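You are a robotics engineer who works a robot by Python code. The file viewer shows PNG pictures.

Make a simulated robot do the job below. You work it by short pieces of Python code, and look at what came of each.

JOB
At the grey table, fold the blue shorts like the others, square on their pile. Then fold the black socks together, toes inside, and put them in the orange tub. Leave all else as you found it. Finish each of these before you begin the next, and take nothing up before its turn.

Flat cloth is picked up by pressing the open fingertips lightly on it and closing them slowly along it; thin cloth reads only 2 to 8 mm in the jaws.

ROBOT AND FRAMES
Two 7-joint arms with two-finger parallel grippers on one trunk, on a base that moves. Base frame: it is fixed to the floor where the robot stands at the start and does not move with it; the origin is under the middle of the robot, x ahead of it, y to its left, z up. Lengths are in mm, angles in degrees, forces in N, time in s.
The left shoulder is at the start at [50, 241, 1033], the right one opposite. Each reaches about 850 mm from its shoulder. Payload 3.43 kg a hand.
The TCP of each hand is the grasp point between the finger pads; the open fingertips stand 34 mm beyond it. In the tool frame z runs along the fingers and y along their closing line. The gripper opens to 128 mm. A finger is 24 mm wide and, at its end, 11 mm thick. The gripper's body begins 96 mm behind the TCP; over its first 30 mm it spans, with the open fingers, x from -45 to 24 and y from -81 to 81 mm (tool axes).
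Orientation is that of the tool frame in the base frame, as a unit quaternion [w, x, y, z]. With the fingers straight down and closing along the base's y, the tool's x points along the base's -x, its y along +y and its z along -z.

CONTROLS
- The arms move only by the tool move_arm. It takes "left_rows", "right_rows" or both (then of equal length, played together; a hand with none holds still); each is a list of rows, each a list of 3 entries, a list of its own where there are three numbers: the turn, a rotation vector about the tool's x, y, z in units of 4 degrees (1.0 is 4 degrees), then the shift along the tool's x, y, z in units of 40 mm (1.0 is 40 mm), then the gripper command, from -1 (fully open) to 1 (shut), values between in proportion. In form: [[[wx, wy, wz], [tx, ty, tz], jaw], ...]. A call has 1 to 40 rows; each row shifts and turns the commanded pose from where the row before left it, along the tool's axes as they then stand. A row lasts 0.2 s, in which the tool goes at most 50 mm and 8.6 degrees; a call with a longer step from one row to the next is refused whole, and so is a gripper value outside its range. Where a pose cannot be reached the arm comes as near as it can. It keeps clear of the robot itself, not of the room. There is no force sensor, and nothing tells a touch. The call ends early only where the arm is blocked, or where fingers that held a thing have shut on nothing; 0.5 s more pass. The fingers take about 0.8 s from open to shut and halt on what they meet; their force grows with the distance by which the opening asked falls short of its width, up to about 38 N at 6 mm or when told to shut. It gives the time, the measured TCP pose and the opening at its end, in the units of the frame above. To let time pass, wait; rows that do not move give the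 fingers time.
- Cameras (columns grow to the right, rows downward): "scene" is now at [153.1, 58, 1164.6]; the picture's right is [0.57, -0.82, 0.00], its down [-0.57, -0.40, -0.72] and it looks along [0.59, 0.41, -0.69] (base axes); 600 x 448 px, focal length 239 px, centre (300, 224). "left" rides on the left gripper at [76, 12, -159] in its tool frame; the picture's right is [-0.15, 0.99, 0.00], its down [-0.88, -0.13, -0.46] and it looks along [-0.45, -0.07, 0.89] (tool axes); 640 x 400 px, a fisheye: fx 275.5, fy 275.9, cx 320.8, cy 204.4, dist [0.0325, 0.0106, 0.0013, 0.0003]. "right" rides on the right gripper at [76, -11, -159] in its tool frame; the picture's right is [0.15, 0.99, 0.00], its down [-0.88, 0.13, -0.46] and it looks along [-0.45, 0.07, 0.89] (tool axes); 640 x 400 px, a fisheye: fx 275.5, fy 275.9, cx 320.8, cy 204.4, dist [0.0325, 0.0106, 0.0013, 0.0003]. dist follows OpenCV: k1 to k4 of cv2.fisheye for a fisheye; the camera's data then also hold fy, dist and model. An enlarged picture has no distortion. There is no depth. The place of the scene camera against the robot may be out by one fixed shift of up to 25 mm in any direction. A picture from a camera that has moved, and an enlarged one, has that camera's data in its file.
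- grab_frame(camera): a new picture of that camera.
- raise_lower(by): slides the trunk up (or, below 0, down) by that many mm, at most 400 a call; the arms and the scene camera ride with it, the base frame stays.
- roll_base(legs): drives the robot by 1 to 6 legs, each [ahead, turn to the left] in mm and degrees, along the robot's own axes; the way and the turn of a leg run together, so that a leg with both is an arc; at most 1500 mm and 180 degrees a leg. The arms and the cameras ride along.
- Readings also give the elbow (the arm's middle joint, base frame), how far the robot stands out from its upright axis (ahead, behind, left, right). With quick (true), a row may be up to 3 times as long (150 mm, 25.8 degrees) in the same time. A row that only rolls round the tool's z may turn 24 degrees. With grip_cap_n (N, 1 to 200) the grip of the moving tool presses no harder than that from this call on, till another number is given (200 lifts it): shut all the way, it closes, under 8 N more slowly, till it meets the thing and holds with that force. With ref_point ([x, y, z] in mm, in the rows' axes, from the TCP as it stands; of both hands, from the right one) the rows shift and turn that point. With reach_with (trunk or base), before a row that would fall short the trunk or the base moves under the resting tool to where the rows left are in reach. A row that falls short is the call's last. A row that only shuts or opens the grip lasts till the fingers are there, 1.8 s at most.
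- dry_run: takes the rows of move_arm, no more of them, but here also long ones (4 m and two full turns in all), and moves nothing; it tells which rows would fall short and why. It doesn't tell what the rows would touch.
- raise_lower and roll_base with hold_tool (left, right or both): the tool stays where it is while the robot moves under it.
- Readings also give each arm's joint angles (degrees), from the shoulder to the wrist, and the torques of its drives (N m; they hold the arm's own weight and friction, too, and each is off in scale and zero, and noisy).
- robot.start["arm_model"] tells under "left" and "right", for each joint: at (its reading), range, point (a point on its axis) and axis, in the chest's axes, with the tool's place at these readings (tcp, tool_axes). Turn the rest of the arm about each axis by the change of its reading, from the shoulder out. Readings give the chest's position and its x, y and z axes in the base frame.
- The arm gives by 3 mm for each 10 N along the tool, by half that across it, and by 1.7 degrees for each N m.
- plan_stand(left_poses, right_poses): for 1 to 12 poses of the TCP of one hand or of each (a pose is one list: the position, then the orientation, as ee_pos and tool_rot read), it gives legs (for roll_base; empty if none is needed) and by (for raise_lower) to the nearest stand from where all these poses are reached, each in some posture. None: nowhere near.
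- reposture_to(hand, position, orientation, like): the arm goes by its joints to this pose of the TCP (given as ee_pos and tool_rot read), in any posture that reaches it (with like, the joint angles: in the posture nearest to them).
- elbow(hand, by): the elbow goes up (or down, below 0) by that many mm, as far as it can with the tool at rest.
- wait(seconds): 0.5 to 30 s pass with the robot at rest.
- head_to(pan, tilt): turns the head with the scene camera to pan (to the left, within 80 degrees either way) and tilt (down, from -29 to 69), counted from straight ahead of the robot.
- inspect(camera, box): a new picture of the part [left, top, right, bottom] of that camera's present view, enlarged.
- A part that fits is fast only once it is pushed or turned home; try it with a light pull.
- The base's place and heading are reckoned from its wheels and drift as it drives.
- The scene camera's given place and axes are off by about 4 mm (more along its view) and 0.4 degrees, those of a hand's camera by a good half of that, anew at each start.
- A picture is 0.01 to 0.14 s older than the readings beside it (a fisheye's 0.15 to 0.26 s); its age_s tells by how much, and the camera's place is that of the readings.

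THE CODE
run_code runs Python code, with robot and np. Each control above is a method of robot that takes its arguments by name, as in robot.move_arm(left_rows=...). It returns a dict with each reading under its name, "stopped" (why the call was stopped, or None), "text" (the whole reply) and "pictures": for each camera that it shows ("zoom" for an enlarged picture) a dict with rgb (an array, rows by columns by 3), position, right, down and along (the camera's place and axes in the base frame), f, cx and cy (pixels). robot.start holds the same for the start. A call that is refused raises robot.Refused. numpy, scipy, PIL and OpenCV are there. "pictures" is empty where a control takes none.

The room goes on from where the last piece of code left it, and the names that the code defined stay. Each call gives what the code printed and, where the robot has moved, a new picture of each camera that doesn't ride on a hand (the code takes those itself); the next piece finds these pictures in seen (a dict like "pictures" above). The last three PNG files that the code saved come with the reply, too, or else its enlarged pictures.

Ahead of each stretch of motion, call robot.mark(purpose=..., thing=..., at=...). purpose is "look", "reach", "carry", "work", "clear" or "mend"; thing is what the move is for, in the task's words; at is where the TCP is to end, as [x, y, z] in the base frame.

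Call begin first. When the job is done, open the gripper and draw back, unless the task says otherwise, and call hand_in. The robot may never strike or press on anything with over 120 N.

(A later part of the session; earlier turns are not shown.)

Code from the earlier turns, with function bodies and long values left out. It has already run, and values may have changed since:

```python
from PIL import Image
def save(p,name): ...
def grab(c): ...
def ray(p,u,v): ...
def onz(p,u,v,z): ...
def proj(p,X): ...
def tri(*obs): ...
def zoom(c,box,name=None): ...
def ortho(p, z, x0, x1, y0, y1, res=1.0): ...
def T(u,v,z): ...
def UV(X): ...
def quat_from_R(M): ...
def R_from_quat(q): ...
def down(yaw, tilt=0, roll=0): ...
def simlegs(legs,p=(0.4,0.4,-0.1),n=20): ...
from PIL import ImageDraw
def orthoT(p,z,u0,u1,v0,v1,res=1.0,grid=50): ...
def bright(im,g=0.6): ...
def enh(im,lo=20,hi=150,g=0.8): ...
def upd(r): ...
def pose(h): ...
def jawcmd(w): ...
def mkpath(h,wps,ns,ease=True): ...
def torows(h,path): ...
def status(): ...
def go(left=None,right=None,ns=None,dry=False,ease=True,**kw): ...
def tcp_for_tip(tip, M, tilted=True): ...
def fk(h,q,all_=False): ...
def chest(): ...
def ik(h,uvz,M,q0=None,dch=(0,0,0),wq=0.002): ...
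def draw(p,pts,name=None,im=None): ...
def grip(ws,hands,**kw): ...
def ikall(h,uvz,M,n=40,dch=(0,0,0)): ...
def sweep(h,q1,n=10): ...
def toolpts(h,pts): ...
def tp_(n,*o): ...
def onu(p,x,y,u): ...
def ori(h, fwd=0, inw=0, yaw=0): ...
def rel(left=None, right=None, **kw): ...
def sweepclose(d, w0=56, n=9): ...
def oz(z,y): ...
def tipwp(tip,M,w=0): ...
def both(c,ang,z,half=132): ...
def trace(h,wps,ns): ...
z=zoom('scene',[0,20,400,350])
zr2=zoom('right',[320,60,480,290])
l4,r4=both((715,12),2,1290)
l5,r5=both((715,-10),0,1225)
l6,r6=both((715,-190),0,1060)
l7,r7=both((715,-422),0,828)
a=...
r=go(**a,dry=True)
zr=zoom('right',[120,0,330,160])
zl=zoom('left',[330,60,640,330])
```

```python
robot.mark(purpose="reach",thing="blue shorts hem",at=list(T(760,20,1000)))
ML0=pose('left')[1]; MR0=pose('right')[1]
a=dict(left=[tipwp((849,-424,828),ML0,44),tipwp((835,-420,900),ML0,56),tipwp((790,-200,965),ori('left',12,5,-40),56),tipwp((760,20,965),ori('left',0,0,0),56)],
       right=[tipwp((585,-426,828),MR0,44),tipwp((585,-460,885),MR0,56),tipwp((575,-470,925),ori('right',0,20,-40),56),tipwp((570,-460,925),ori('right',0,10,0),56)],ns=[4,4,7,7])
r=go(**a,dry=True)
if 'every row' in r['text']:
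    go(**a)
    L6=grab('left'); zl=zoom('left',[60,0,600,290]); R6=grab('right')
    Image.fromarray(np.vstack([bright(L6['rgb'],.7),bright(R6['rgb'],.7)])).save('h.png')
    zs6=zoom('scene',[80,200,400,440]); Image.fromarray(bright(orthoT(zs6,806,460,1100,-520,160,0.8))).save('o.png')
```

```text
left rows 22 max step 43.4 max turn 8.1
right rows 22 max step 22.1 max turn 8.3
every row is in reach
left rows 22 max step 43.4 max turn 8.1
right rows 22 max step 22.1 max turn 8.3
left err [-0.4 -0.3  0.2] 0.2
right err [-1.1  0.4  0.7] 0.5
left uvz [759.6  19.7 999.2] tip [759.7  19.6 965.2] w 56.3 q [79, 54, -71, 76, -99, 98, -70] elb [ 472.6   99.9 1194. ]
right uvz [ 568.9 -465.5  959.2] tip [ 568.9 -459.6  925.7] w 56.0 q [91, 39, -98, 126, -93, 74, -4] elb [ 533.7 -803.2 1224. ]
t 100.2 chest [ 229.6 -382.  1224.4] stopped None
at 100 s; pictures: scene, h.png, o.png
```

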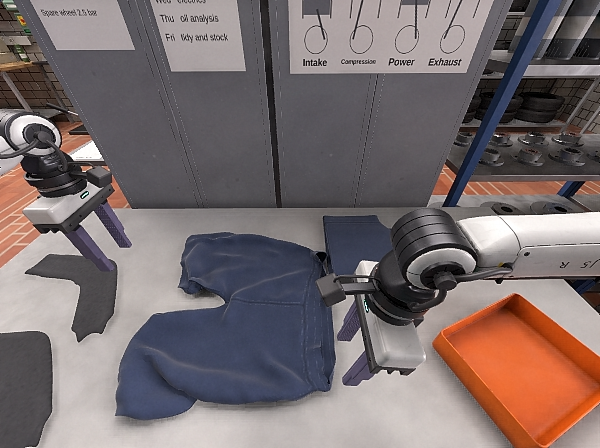

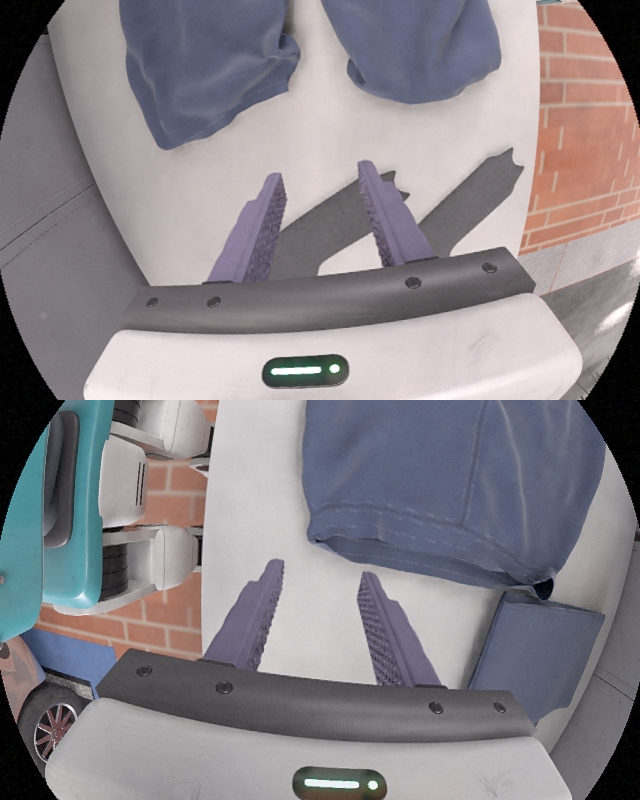

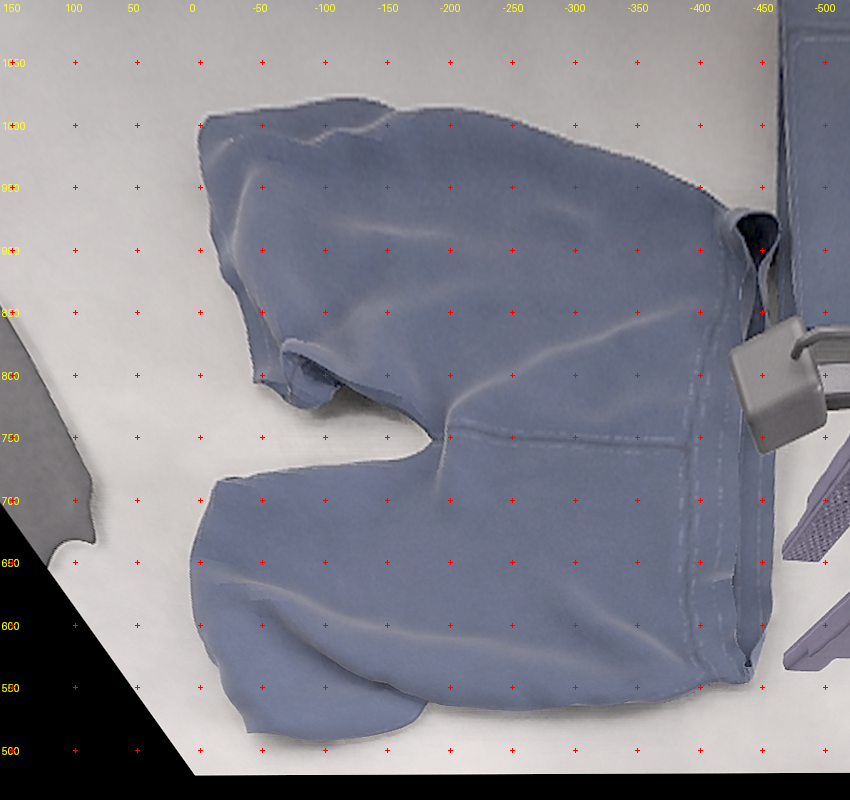

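```python
za=zoom('left',[110,10,320,165]); zb_=zoom('left',[320,0,520,130])
Image.fromarray(np.hstack([enh(za['rgb'],10,190),enh(zb_['rgb'],10,190)])).save('h.png')
zc=zoom('scene',[165,222,265,315]); zd=zoom('scene',[100,300,260,430])
Image.fromarray(np.hstack([enh(zc['rgb'],10,170),enh(zd['rgb'],10,170)])).save('z1.png')
ze=zoom('right',[290,60,570,220]); Image.fromarray(enh(ze['rgb'],10,190)).save('z2.png')
```

```text
at 100 s; pictures: h.png, z1.png, z2.png
```

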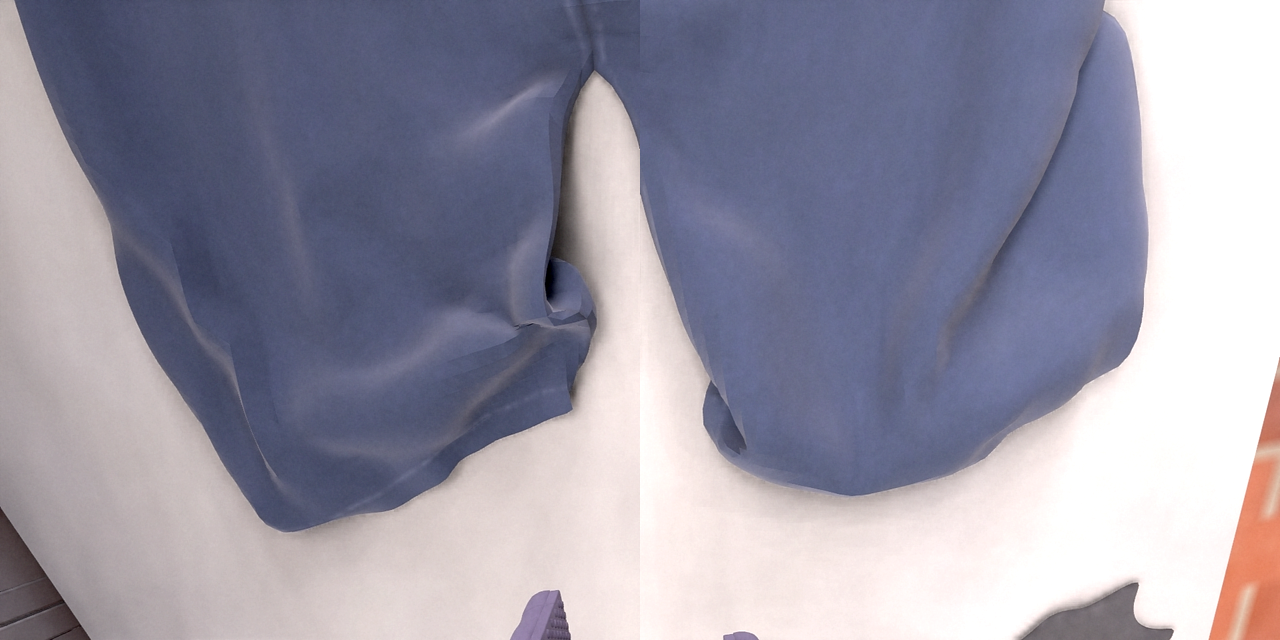

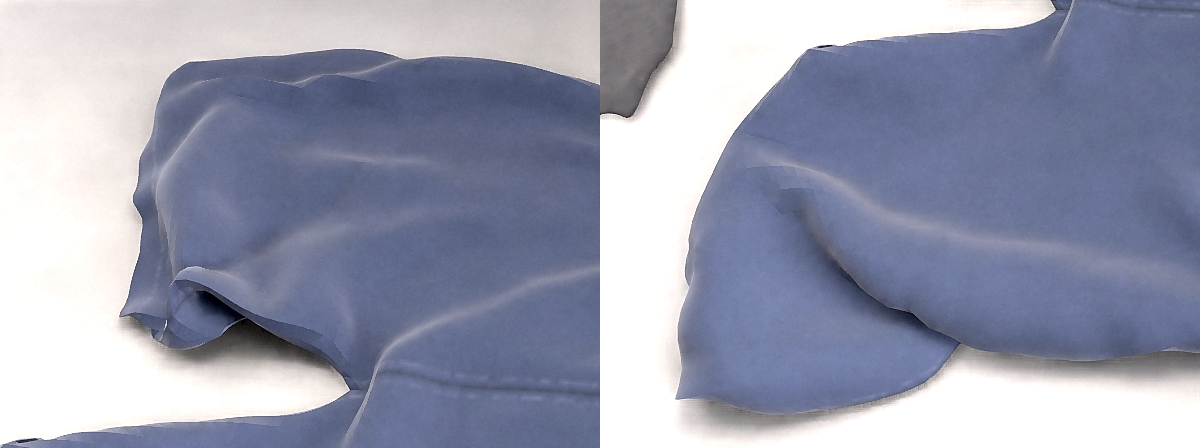

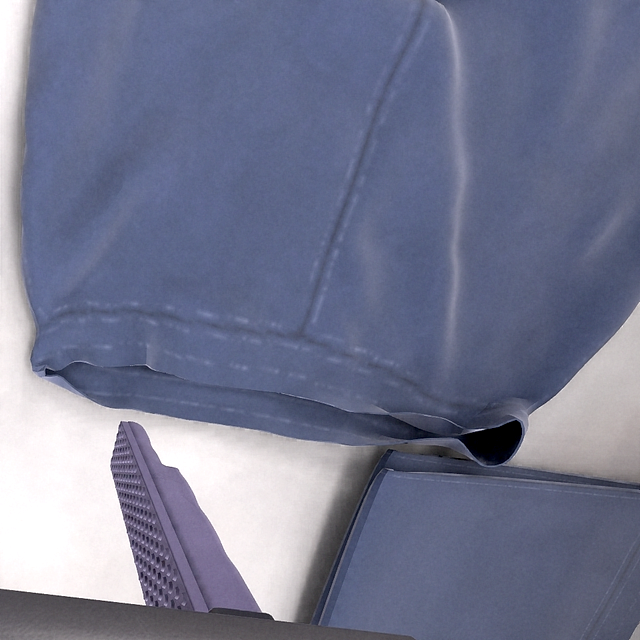

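```python
za=zoom('left',[440,30,520,110]); zb_=zoom('left',[250,20,320,110])
Image.fromarray(np.hstack([enh(za['rgb'],30,190,1),enh(zb_['rgb'],10,190)])).save('h.png')
zc=zoom('scene',[105,360,205,430]); zd=zoom('scene',[255,345,345,410])
Image.fromarray(np.hstack([enh(zc['rgb'],10,170,1),enh(zd['rgb'],10,170,1)])).save('z1.png')
Image.fromarray(bright(orthoT(zl,806,440,1060,-250,120,0.7))).save('o.png')
```

```text
at 100 s; pictures: h.png, z1.png, o.png
```

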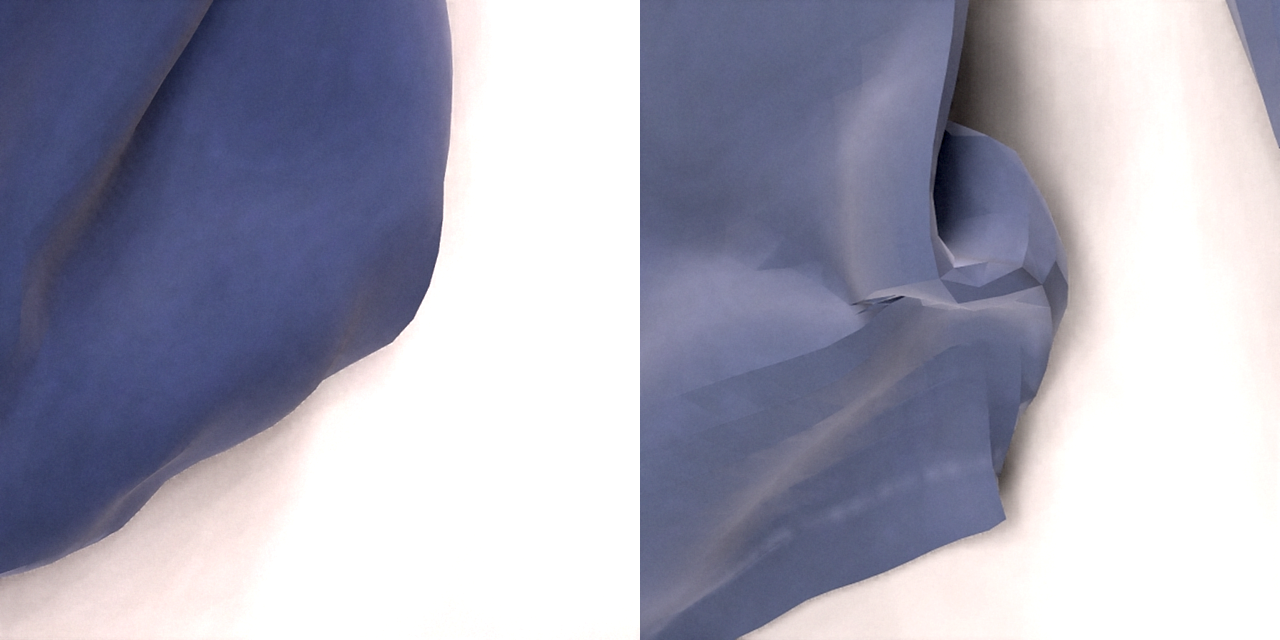

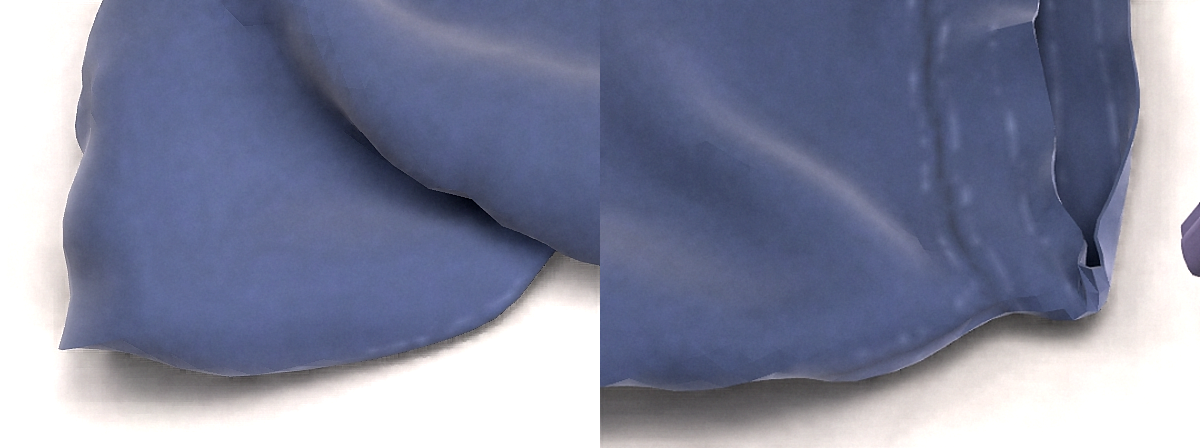

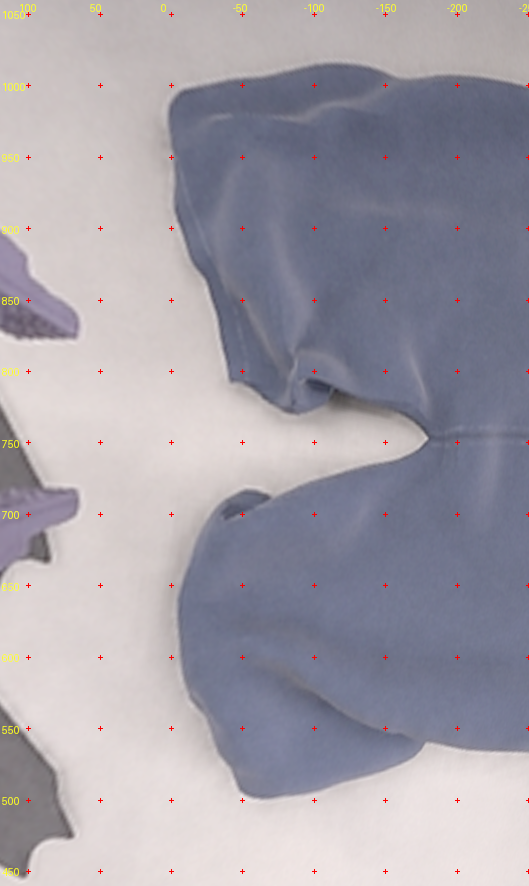

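```python
robot.mark(purpose="reach",thing="blue shorts near side seam",at=list(T(518,-74,834)))
MLf=ori('left',0,5,0); MRf=ori('right',0,5,0)
a=dict(left=[tipwp((620,-35,930),ori('left',0,3,0),56),tipwp((520,-68,870),MLf,56)],right=[tipwp((570,-440,900),ori('right',0,8,0),56),tipwp((570,-422,870),MRf,56)],ns=[5,5])
r=go(**a,dry=True)
if 'every row' in r['text']:
    go(**a)
    upd(robot.head_to(pan=8,tilt=56))
    zr=zoom('right',[190,40,450,290]); zl=zoom('left',[190,40,450,290])
    Image.fromarray(np.hstack([bright(orthoT(zl,808,440,640,-200,20,0.4,20)),bright(orthoT(zr,808,480,680,-510,-290,0.4,20))])).save('o.png')
```

```text
left rows 10 max step 40.1 max turn 0.6
right rows 10 max step 9.4 max turn 0.6
every row is in reach
left rows 10 max step 40.1 max turn 0.6
right rows 10 max step 9.4 max turn 0.6
left err [-0.4  0.7 -0.2] 0.4
right err [ 0.7  0.2 -0.1] 0.3
left uvz [519.6 -64.3 903.7] tip [519.7 -67.1 869.8] w 56.3 q [56, 86, -75, 135, -102, 75, -41] elb [ 316.3  166.9 1205. ]
right uvz [ 570.7 -424.8  903.8] tip [ 570.6 -421.8  869.9] w 56.0 q [85, 26, -102, 118, -101, 74, 3] elb [ 567.2 -740.3 1197. ]
t 102.6 chest [ 229.9 -381.8 1224.4] stopped None
at 104 s; pictures: scene, o.png
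```

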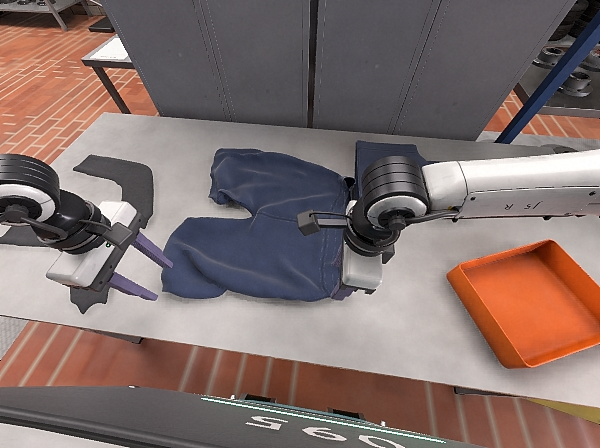

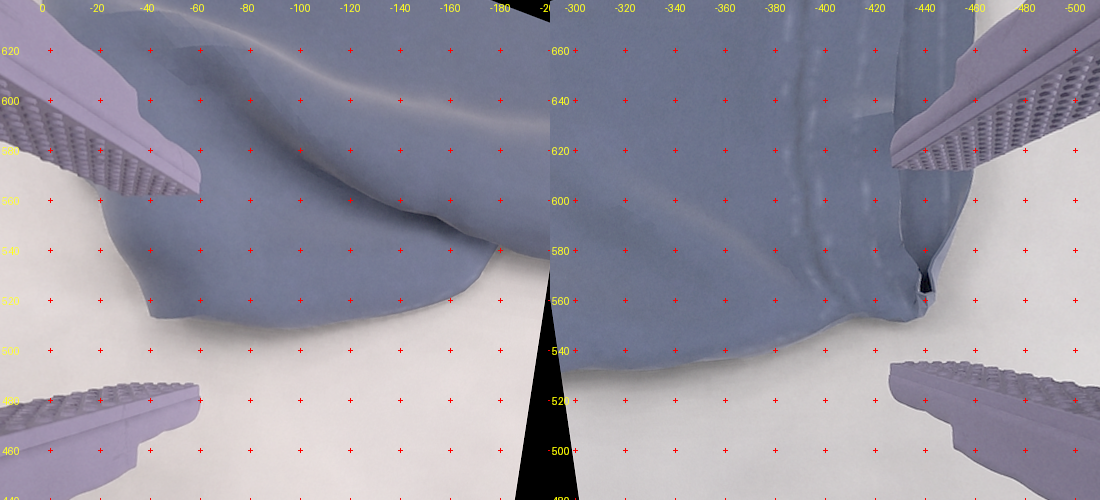

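```python
MLf=ori('left',0,3,0); MRf=ori('right',0,3,0)
gL=tcp_for_tip((527,-62,800),MLf); gR=tcp_for_tip((570,-414,800),MRf)
go(left=[(gL+[0,0,12],MLf,56),(gL,MLf,56)],right=[(gR+[0,0,12],MRf,56),(gR,MRf,56)],ns=[3,2])
rel(left=sweepclose((20,0,0)),right=sweepclose((20,0,0)))
def hands(box=[220,90,420,290],name='h.png'):
    zr=zoom('right',box); zl=zoom('left',box)
    Image.fromarray(np.hstack([bright(zl['rgb'],.7),bright(zr['rgb'],.7)])).save(name); return zl,zr
hands();
```

```text
left rows 5 max step 26.0 max turn 0.6
right rows 5 max step 26.1 max turn 0.7
left err [ 0.1 -0.5  4.5] 0.5
right err [-0.3 -0.3  2.4] 0.2
left uvz [527.1 -60.8 839.1] tip [527.4 -62.6 805.2] w 56.0 q [49, 80, -80, 128, -113, 69, -39] elb [ 336.8  161.4 1178. ]
right uvz [ 569.7 -416.1  837. ] tip [ 569.7 -414.3  803. ] w 56.0 q [80, 21, -108, 110, -108, 70, 4] elb [ 570.6 -714.6 1164. ]
t 105.1 chest [ 228.4 -382.5 1224.5] stopped None
left uvz [545.5 -61.4 839.8] tip [545.3 -63.  805.8] w 7.0 q [50, 77, -78, 124, -111, 71, -41] elb [ 350.1  156.8 1169. ]
right uvz [ 588.  -415.3  837.5] tip [ 587.9 -413.6  803.5] w 6.6 q [80, 20, -108, 107, -106, 70, 0] elb [ 572.7 -712.2 1165. ]
t 107.9 chest [ 228.3 -382.6 1224. ] stopped None
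at 108 s; pictures: scene, h.png
```

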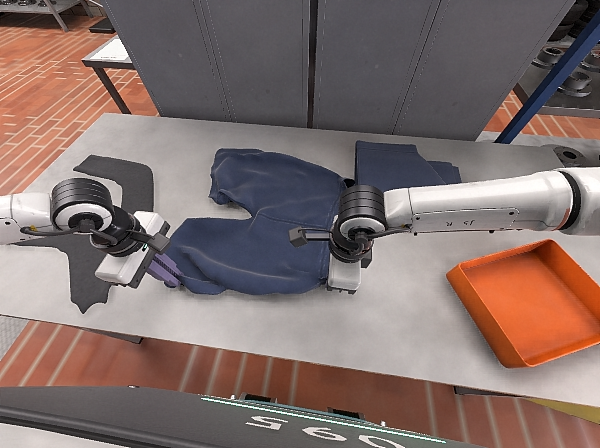

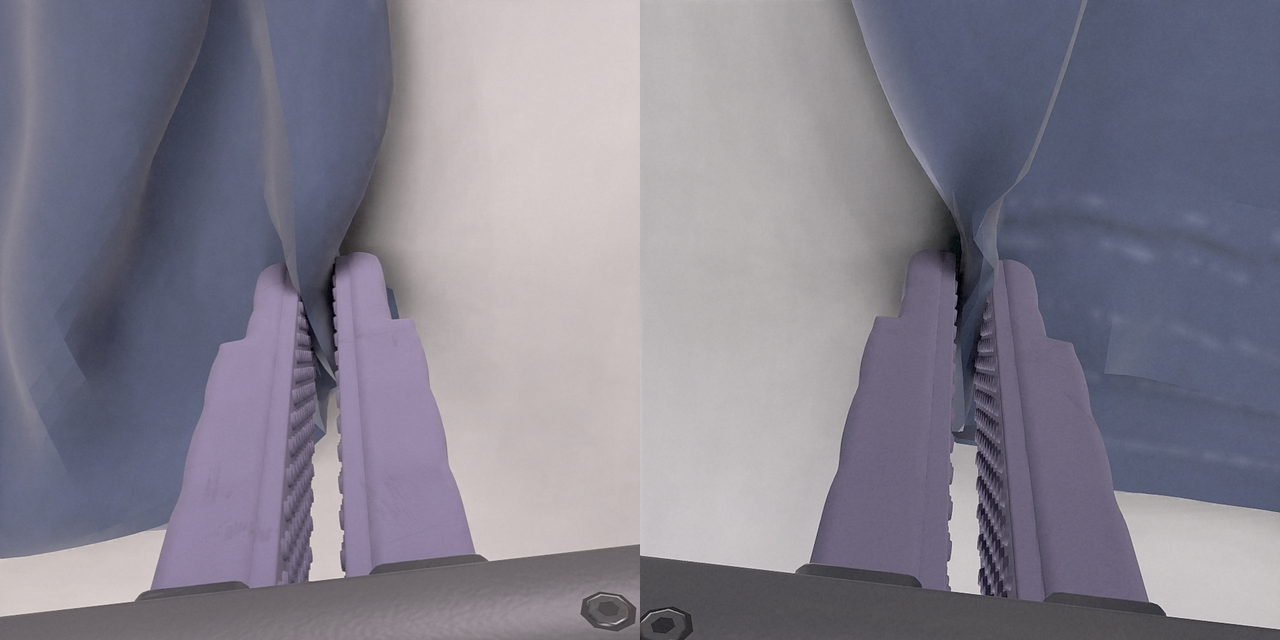

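```python
robot.mark(purpose="work",thing="blue shorts",at=list(T(480,-70,1020)))
a=dict(left=[tipwp((525,-55,900),ori('left',0,12,0)),tipwp((480,-62,975),ori('left',-5,25,0)),tipwp((470,-120,1000),ori('left',-8,32,0))],
       right=[tipwp((575,-420,870),ori('right',0,10,0)),tipwp((525,-428,900),ori('right',0,20,0)),tipwp((480,-488,915),ori('right',-8,28,0))],ns=[6,7,6])
r=go(**a,dry=True); trace('left',a['left'],a['ns']);trace('right',a['right'],a['ns'])
if 'every row' in r['text']:
    go(**a); hands([100,0,540,300]);
```

```text
left rows 19 max step 21.5 max turn 2.0
right rows 19 max step 17.6 max turn 1.9
every row is in reach
left 5 [ 57  93 -72 131 -88  71 -54] 0.0 [ 283.8  169.3 1227.3] wrist [ 525.     1.1 1164.1] cam [ 525.   -89.2 1104.6]
left 12 [ 64 105 -69 130 -63  77 -68] 0.0 [ 224.5  163.  1258.2] wrist [ 501.3   52.1 1218.8] cam [ 498.   -49.3 1181.2]
left 18 [ 64 102 -66 133 -56  75 -61] 0.0 [ 238.3  165.7 1252. ] wrist [ 501.9   23.1 1226.7] cam [ 498.4  -82.2 1202. ]
right 5 [  85   30 -102  119 -101   70    0] 0.0 [ 556.1 -761.2 1194.3] wrist [ 575.  -466.9 1135.9] cam [ 575.  -378.7 1073.3]
right 12 [  85   43 -101  134 -104   63    3] 0.0 [ 520.2 -817.7 1197.5] wrist [ 525.  -520.3 1153.7] cam [ 525.  -422.6 1107.4]
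right 18 [  83   66 -101  140  -89   56  -18] 0.0 [ 424.1 -897.4 1201.6] wrist [ 513.2 -614.8 1151.1] cam [ 508.7 -511.5 1119.1]
left rows 19 max step 21.5 max turn 2.0
right rows 19 max step 17.6 max turn 1.9
left err [ 1.   1.2 -5.8] 0.2
right err [ 1.9  0.3 -2.7] 0.3
left uvz [ 475.  -100.8 1022.8] tip [ 471.  -118.9  994.3] w 3.5 q [65, 102, -69, 133, -56, 75, -62] elb [ 238.9  166.4 1249. ]
right uvz [ 486.1 -503.6  942. ] tip [ 481.8 -487.6  912.3] w 5.9 q [81, 66, -100, 140, -89, 57, -18] elb [ 425. -897. 1198.]
t 112.4 chest [ 230.  -381.9 1223.1] stopped None
at 112 s; pictures: scene, h.png
```

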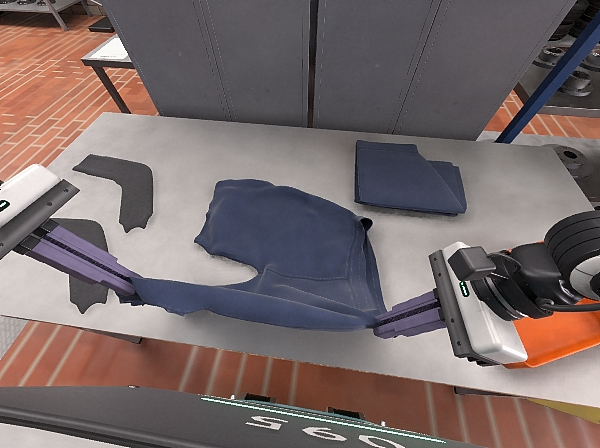

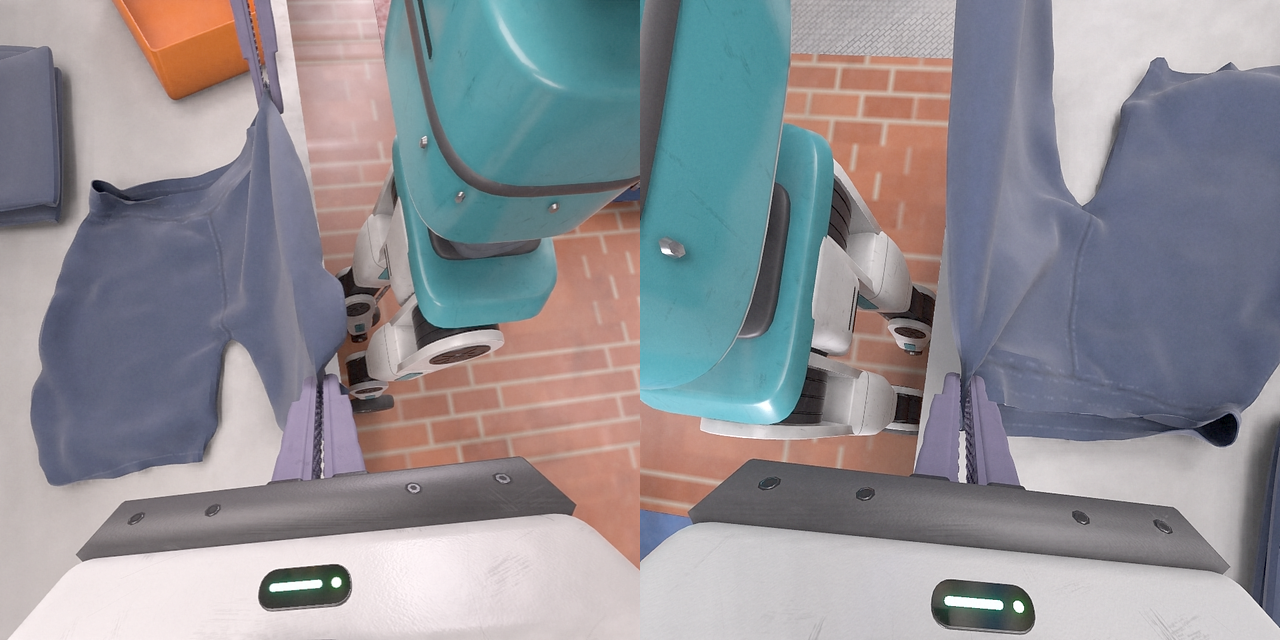

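```python
zs=zoom('scene',[110,160,410,350]); Image.fromarray(bright(orthoT(zs,805,420,950,-560,60,0.7))).save('o.png')
zl=zoom('left',[60,30,420,310]); Image.fromarray(bright(orthoT(zl,805,420,950,-560,60,0.7))).save('z1.png')
```

```text
at 113 s; pictures: o.png, z1.png
```

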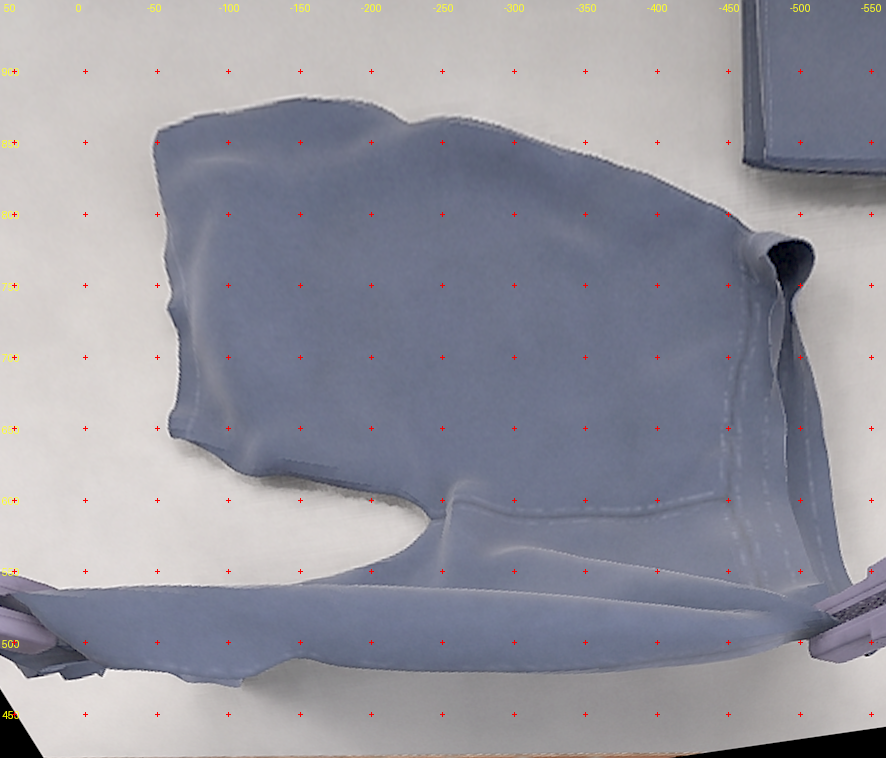

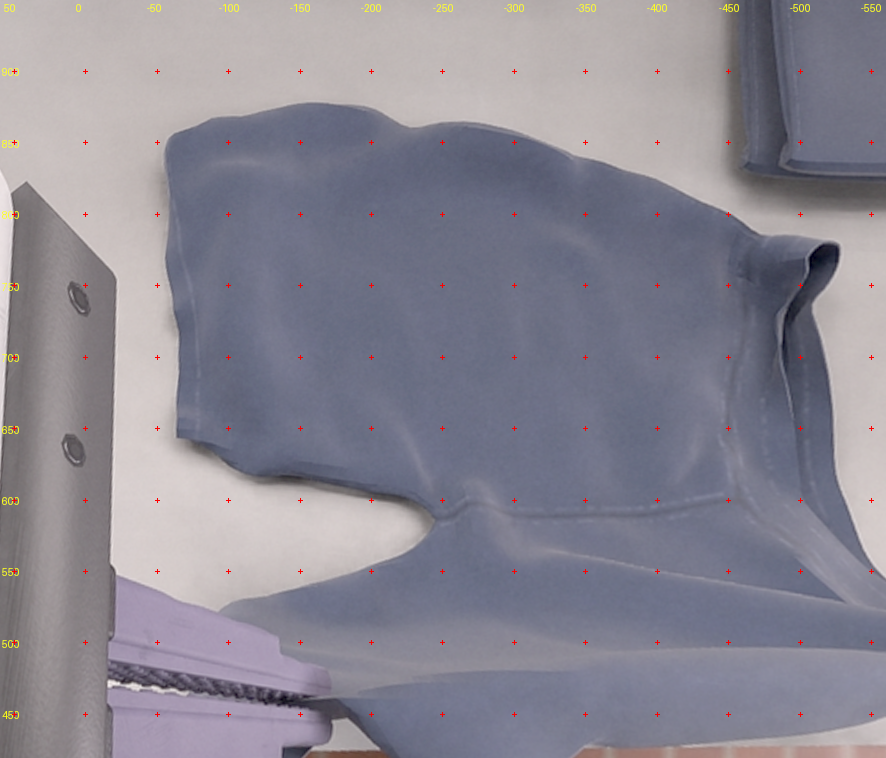

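```python
robot.mark(purpose="work",thing="blue shorts",at=list(T(814,-109,868)))
a=dict(left=[tipwp((592,-112,1020),ori('left',0,28,0)),tipwp((748,-109,958),ori('left',0,18,0)),tipwp((816,-108,832),ori('left',-3,10,0))],
       right=[tipwp((592,-483,945),ori('right',0,22,0)),tipwp((692,-481,903),ori('right',-3,15,0)),tipwp((738,-479,835),ori('right',-10,10,0))],ns=[6,8,7])
r=go(**a,dry=True)
if 'every row' in r['text']:
    go(**a); zl,zr=hands([100,0,540,300]);
    zs=zoom('scene',[110,140,410,330]); draw(zs,[],'z1.png')
```

```text
left rows 21 max step 27.3 max turn 1.5
right rows 21 max step 24.9 max turn 1.7
every row is in reach
left rows 21 max step 27.3 max turn 1.5
right rows 21 max step 24.9 max turn 1.7
left err [0.1 0.1 0.3] 0.3
right err [-0.2 -1.3 -0.1] 0.6
left uvz [ 817.8 -102.   865.7] tip [ 816.1 -108.1  832.3] w 3.5 q [71, 32, -76, 50, -94, 83, -75] elb [ 539.     6.2 1140. ]
right uvz [ 743.6 -486.2  867.9] tip [ 737.7 -480.1  835. ] w 5.9 q [81, 23, -99, 68, -78, 75, -46] elb [ 569.5 -725.  1174. ]
t 117.4 chest [ 229.9 -381.7 1224.5] stopped None
at 118 s; pictures: scene, h.png, z1.png
```

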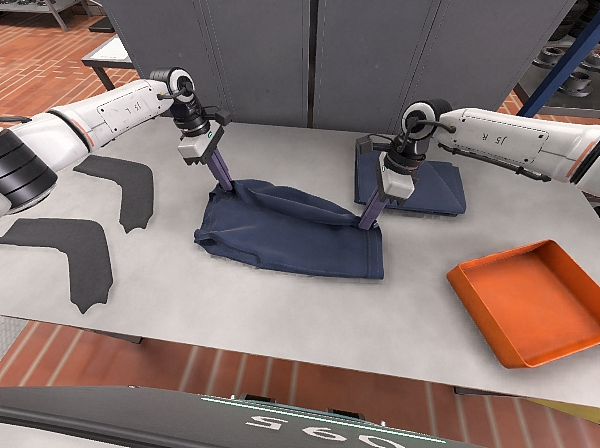

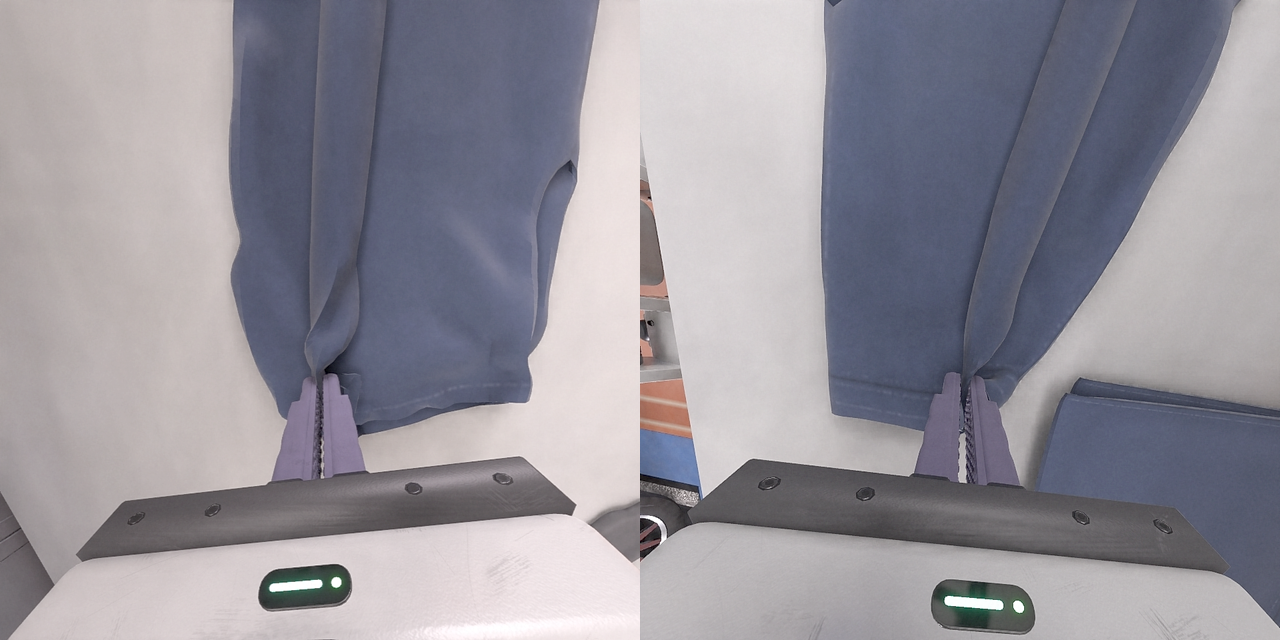

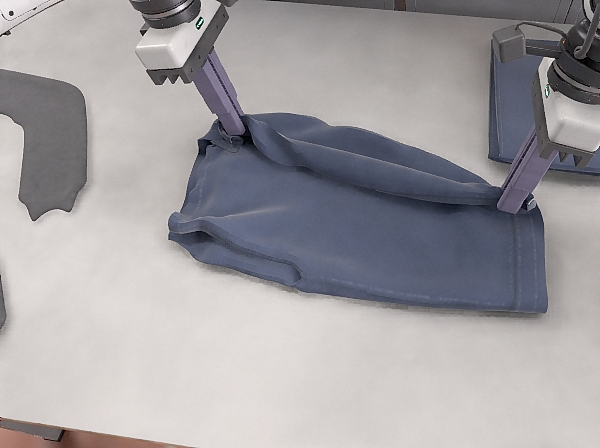

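```python
Image.fromarray(bright(orthoT(zs,810,540,950,-560,0,0.7))).save('o.png')
a_=zoom('left',[270,110,440,260]); b_=zoom('right',[210,110,420,260])
Image.fromarray(np.hstack([enh(a_['rgb'],10,190),enh(b_['rgb'],10,190)])).save('h.png')
```

```text
at 118 s; pictures: o.png, h.png
```

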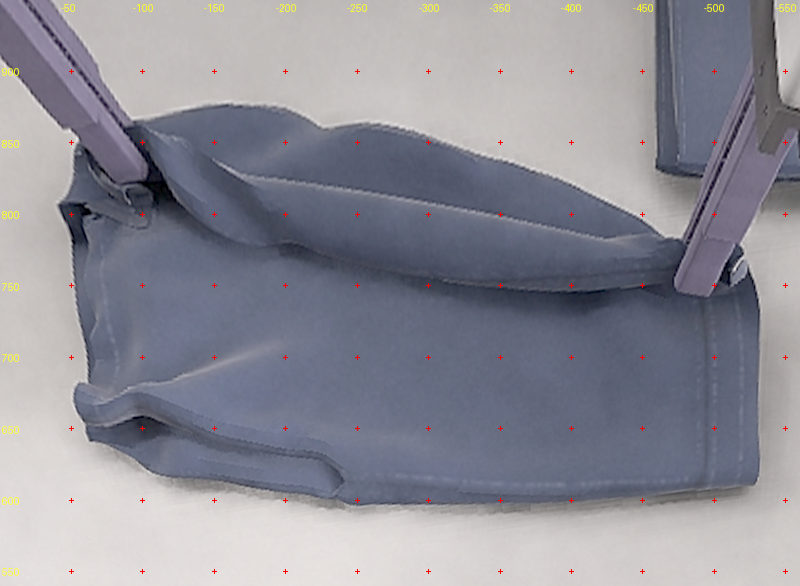

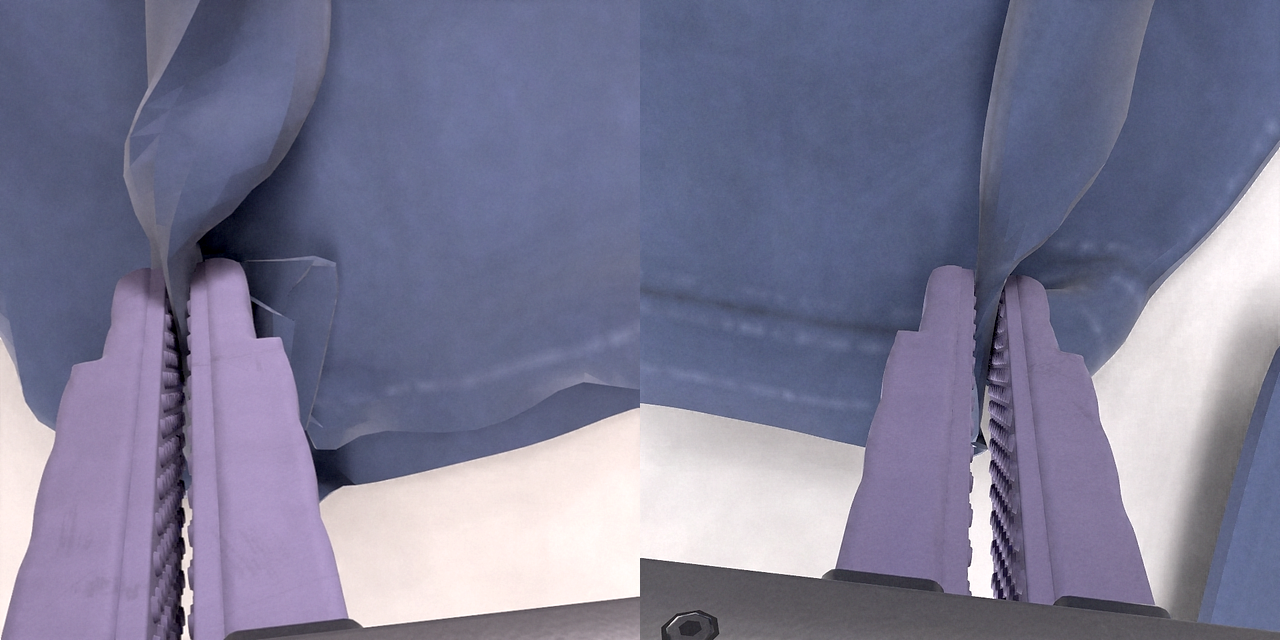

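```python
robot.mark(purpose="clear",thing="blue shorts",at=list(T(800,-110,960)))
a=dict(left=[tipwp((818,-108,828),ori('left',-3,10,0),20),tipwp((838,-108,826),ori('left',0,10,0),44),tipwp((885,-106,832),ori('left',8,8,0),44),tipwp((880,-90,885),ori('left',12,8,0),50),tipwp((820,-60,935),ori('left',5,5,0),56)],
       right=[tipwp((740,-481,832),ori('right',-10,10,0),20),tipwp((758,-482,832),ori('right',-6,10,0),44),tipwp((802,-484,842),ori('right',0,10,0),44),tipwp((805,-495,890),ori('right',0,10,0),50),tipwp((760,-540,930),ori('right',0,8,0),56)],ns=[3,3,5,3,4])
r=go(**a,dry=True)
if 'every row' in r['text']:
    go(**a); zl,zr=hands([100,0,540,300]);
    zs=zoom('scene',[150,150,410,320]); Image.fromarray(bright(orthoT(zs,810,540,950,-580,0,0.7))).save('o.png')
```

```text
left rows 18 max step 26.8 max turn 1.9
right rows 18 max step 25.0 max turn 1.3
every row is in reach
left rows 18 max step 26.8 max turn 1.9
right rows 18 max step 25.0 max turn 1.3
left err [-0.1 -0.   0.3] 0.3
right err [-0.2 -0.1  1. ] 0.4
left uvz [817.  -57.1 969. ] tip [819.9 -59.8 935.2] w 56.3 q [80, 44, -76, 68, -97, 87, -67] elb [ 513.    59.7 1187. ]
right uvz [ 759.8 -544.9  964.7] tip [ 760.  -540.2  931. ] w 56.0 q [92, 36, -97, 84, -83, 78, -43] elb [ 544.4 -786.  1229. ]
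t 121.8 chest [ 229.9 -381.8 1224.5] stopped None
at 122 s; pictures: scene, h.png, o.png
```

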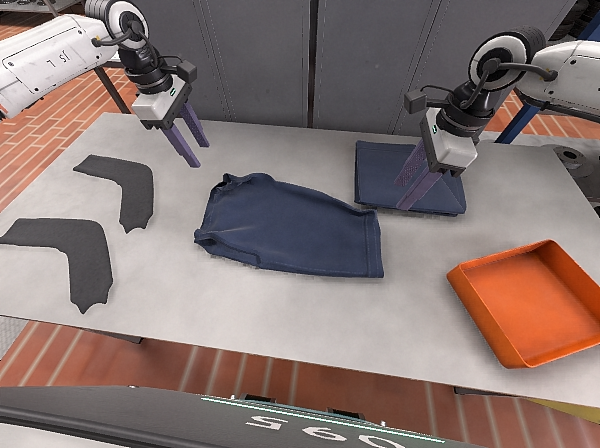

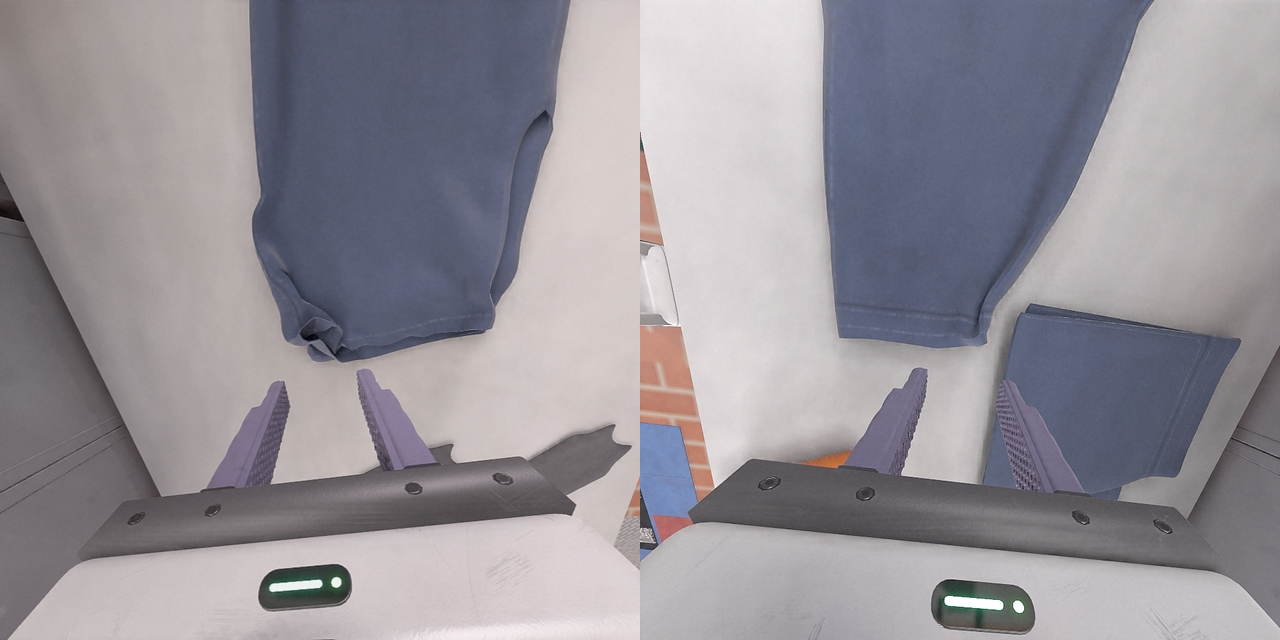

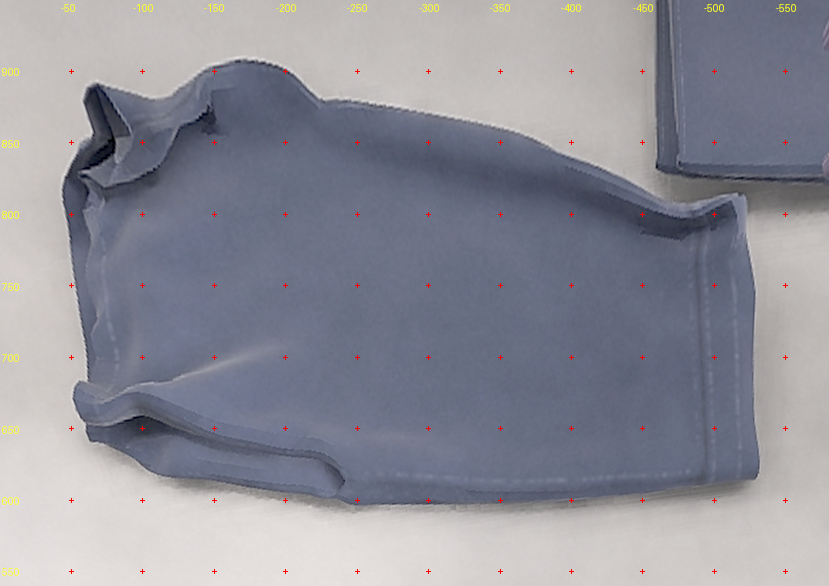

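```python
a_=zoom('left',[265,125,355,205]); b_=zoom('right',[310,125,400,205])
Image.fromarray(np.hstack([enh(a_['rgb'],10,170),enh(b_['rgb'],10,170)])).save('h.png')
c_=zoom('scene',[195,160,285,225]); d_=zoom('scene',[325,190,415,290])
Image.fromarray(np.hstack([enh(c_['rgb'],10,170),enh(d_['rgb'],10,170)])).save('z1.png')
```

```text
at 122 s; pictures: h.png, z1.png
```

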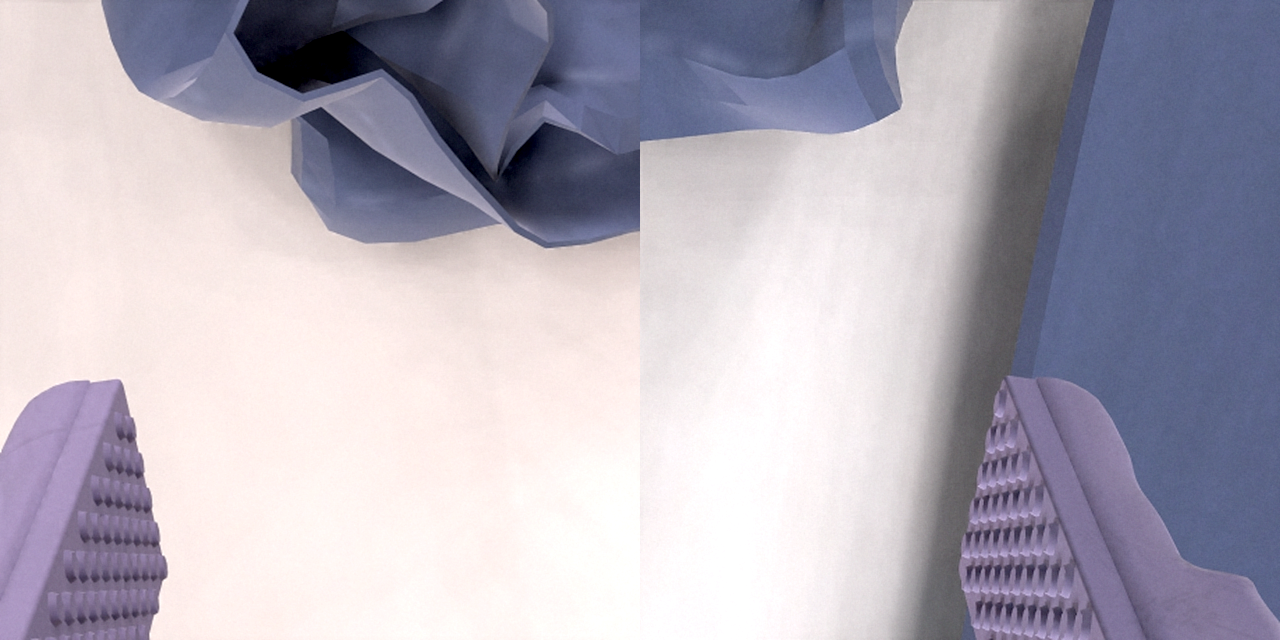

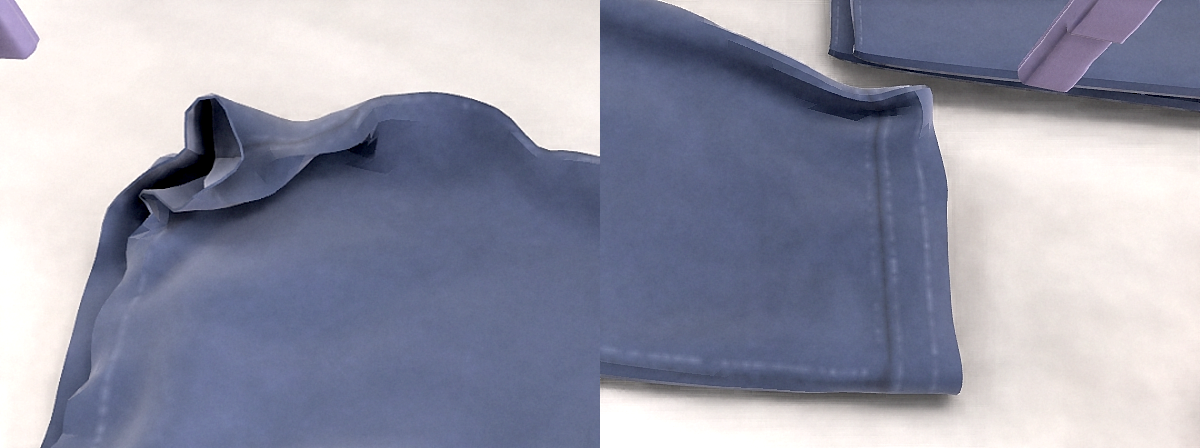

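```python
a_=zoom('left',[255,85,355,175]); Image.fromarray(enh(a_['rgb'],10,170)).save('h.png')
print(UV(a_['position']))
im=Image.fromarray(enh(a_['rgb'],10,170)); d=ImageDraw.Draw(im)
for n,xy in [('loop',(205,97)),('tip',(147,191)),('mid',(205,187)),('hump',(430,93))]:
    pts=[proj(a_,onz(c_,*xy,z)) for z in (810,830,850,870)]
    d.line([tuple(p) for p in pts],fill=(255,0,0))
    for p,z in zip(pts,(810,830,850,870)): d.text(tuple(p),n+str(z),fill=(255,255,0))
    print(n,[UV(onz(c_,*xy,z)) for z in (830,850)])
im.save('h.png')
```

```text
[ 791.9 -119.3 1132.6]
loop [array([870.1, -76.2, 830. ]), array([850.9, -87.8, 850. ])]
tip [array([812.2, -69.5, 830. ]), array([795.3, -81.3, 850. ])]
mid [array([817.9, -93.2, 830. ]), array([ 800.8, -104.1,  850. ])]
hump [array([ 886.9, -175. ,  830. ]), array([ 867. , -182.6,  850. ])]
at 122 s; pictures: h.png
```

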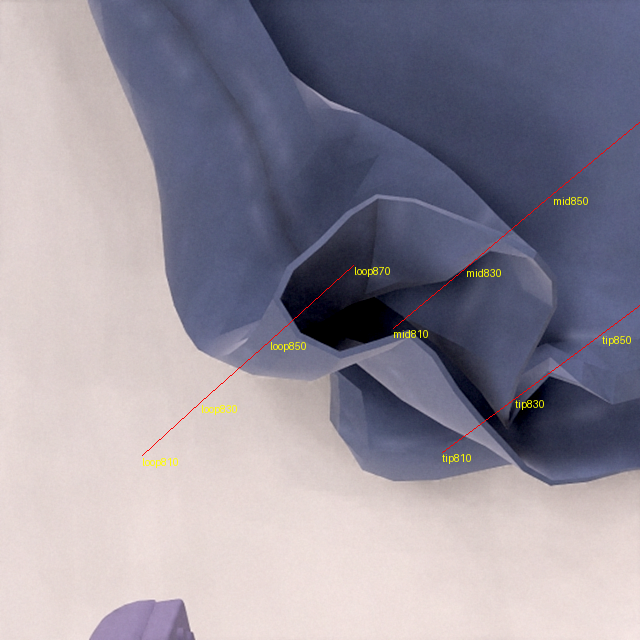

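```python
robot.mark(purpose="reach",thing="blue shorts hem corner",at=list(T(835,-92,862)))
Mc=oz((.22,0,-.97),(0,1,0))
a=dict(left=[tipwp((835,-85,895),oz((.18,-.02,-.98),(-.25,.97,0)),56),tipwp((842,-91,828),Mc,56)],
       right=[tipwp((735,-640,965),ori('right',0,8,-40),56),tipwp((730,-660,975),ori('right',0,8,-55),56)],ns=[10,5])
r=go(**a,dry=True)
if 'every row' in r['text']:
    go(**a)
    z=zoom('left',[220,90,420,290]); Image.fromarray(enh(z['rgb'],10,190)).save('h.png')
    c_=zoom('scene',[195,140,295,215]); Image.fromarray(enh(c_['rgb'],10,190)).save('z1.png')
```

```text
left rows 15 max step 18.4 max turn 7.6
right rows 15 max step 14.9 max turn 4.0
every row is in reach
left rows 15 max step 18.4 max turn 7.6
right rows 15 max step 14.9 max turn 4.0
left err [ 0.2 -0.2  0.1] 0.3
right err [-0.4  0.1  0.4] 0.4
left uvz [834.7 -91.2 861.3] tip [842.3 -91.3 828.2] w 56.3 q [72, 40, -84, 70, -108, 69, -147] elb [ 517.6   42.5 1148. ]
right uvz [ 725.8 -662.6 1009.1] tip [ 729.7 -660.1  975.4] w 56.0 q [100, 57, -100, 100, -86, 80, 8] elb [ 466.  -869.9 1253. ]
t 125.5 chest [ 229.8 -381.9 1223.4] stopped None
at 126 s; pictures: scene, h.png, z1.png
```

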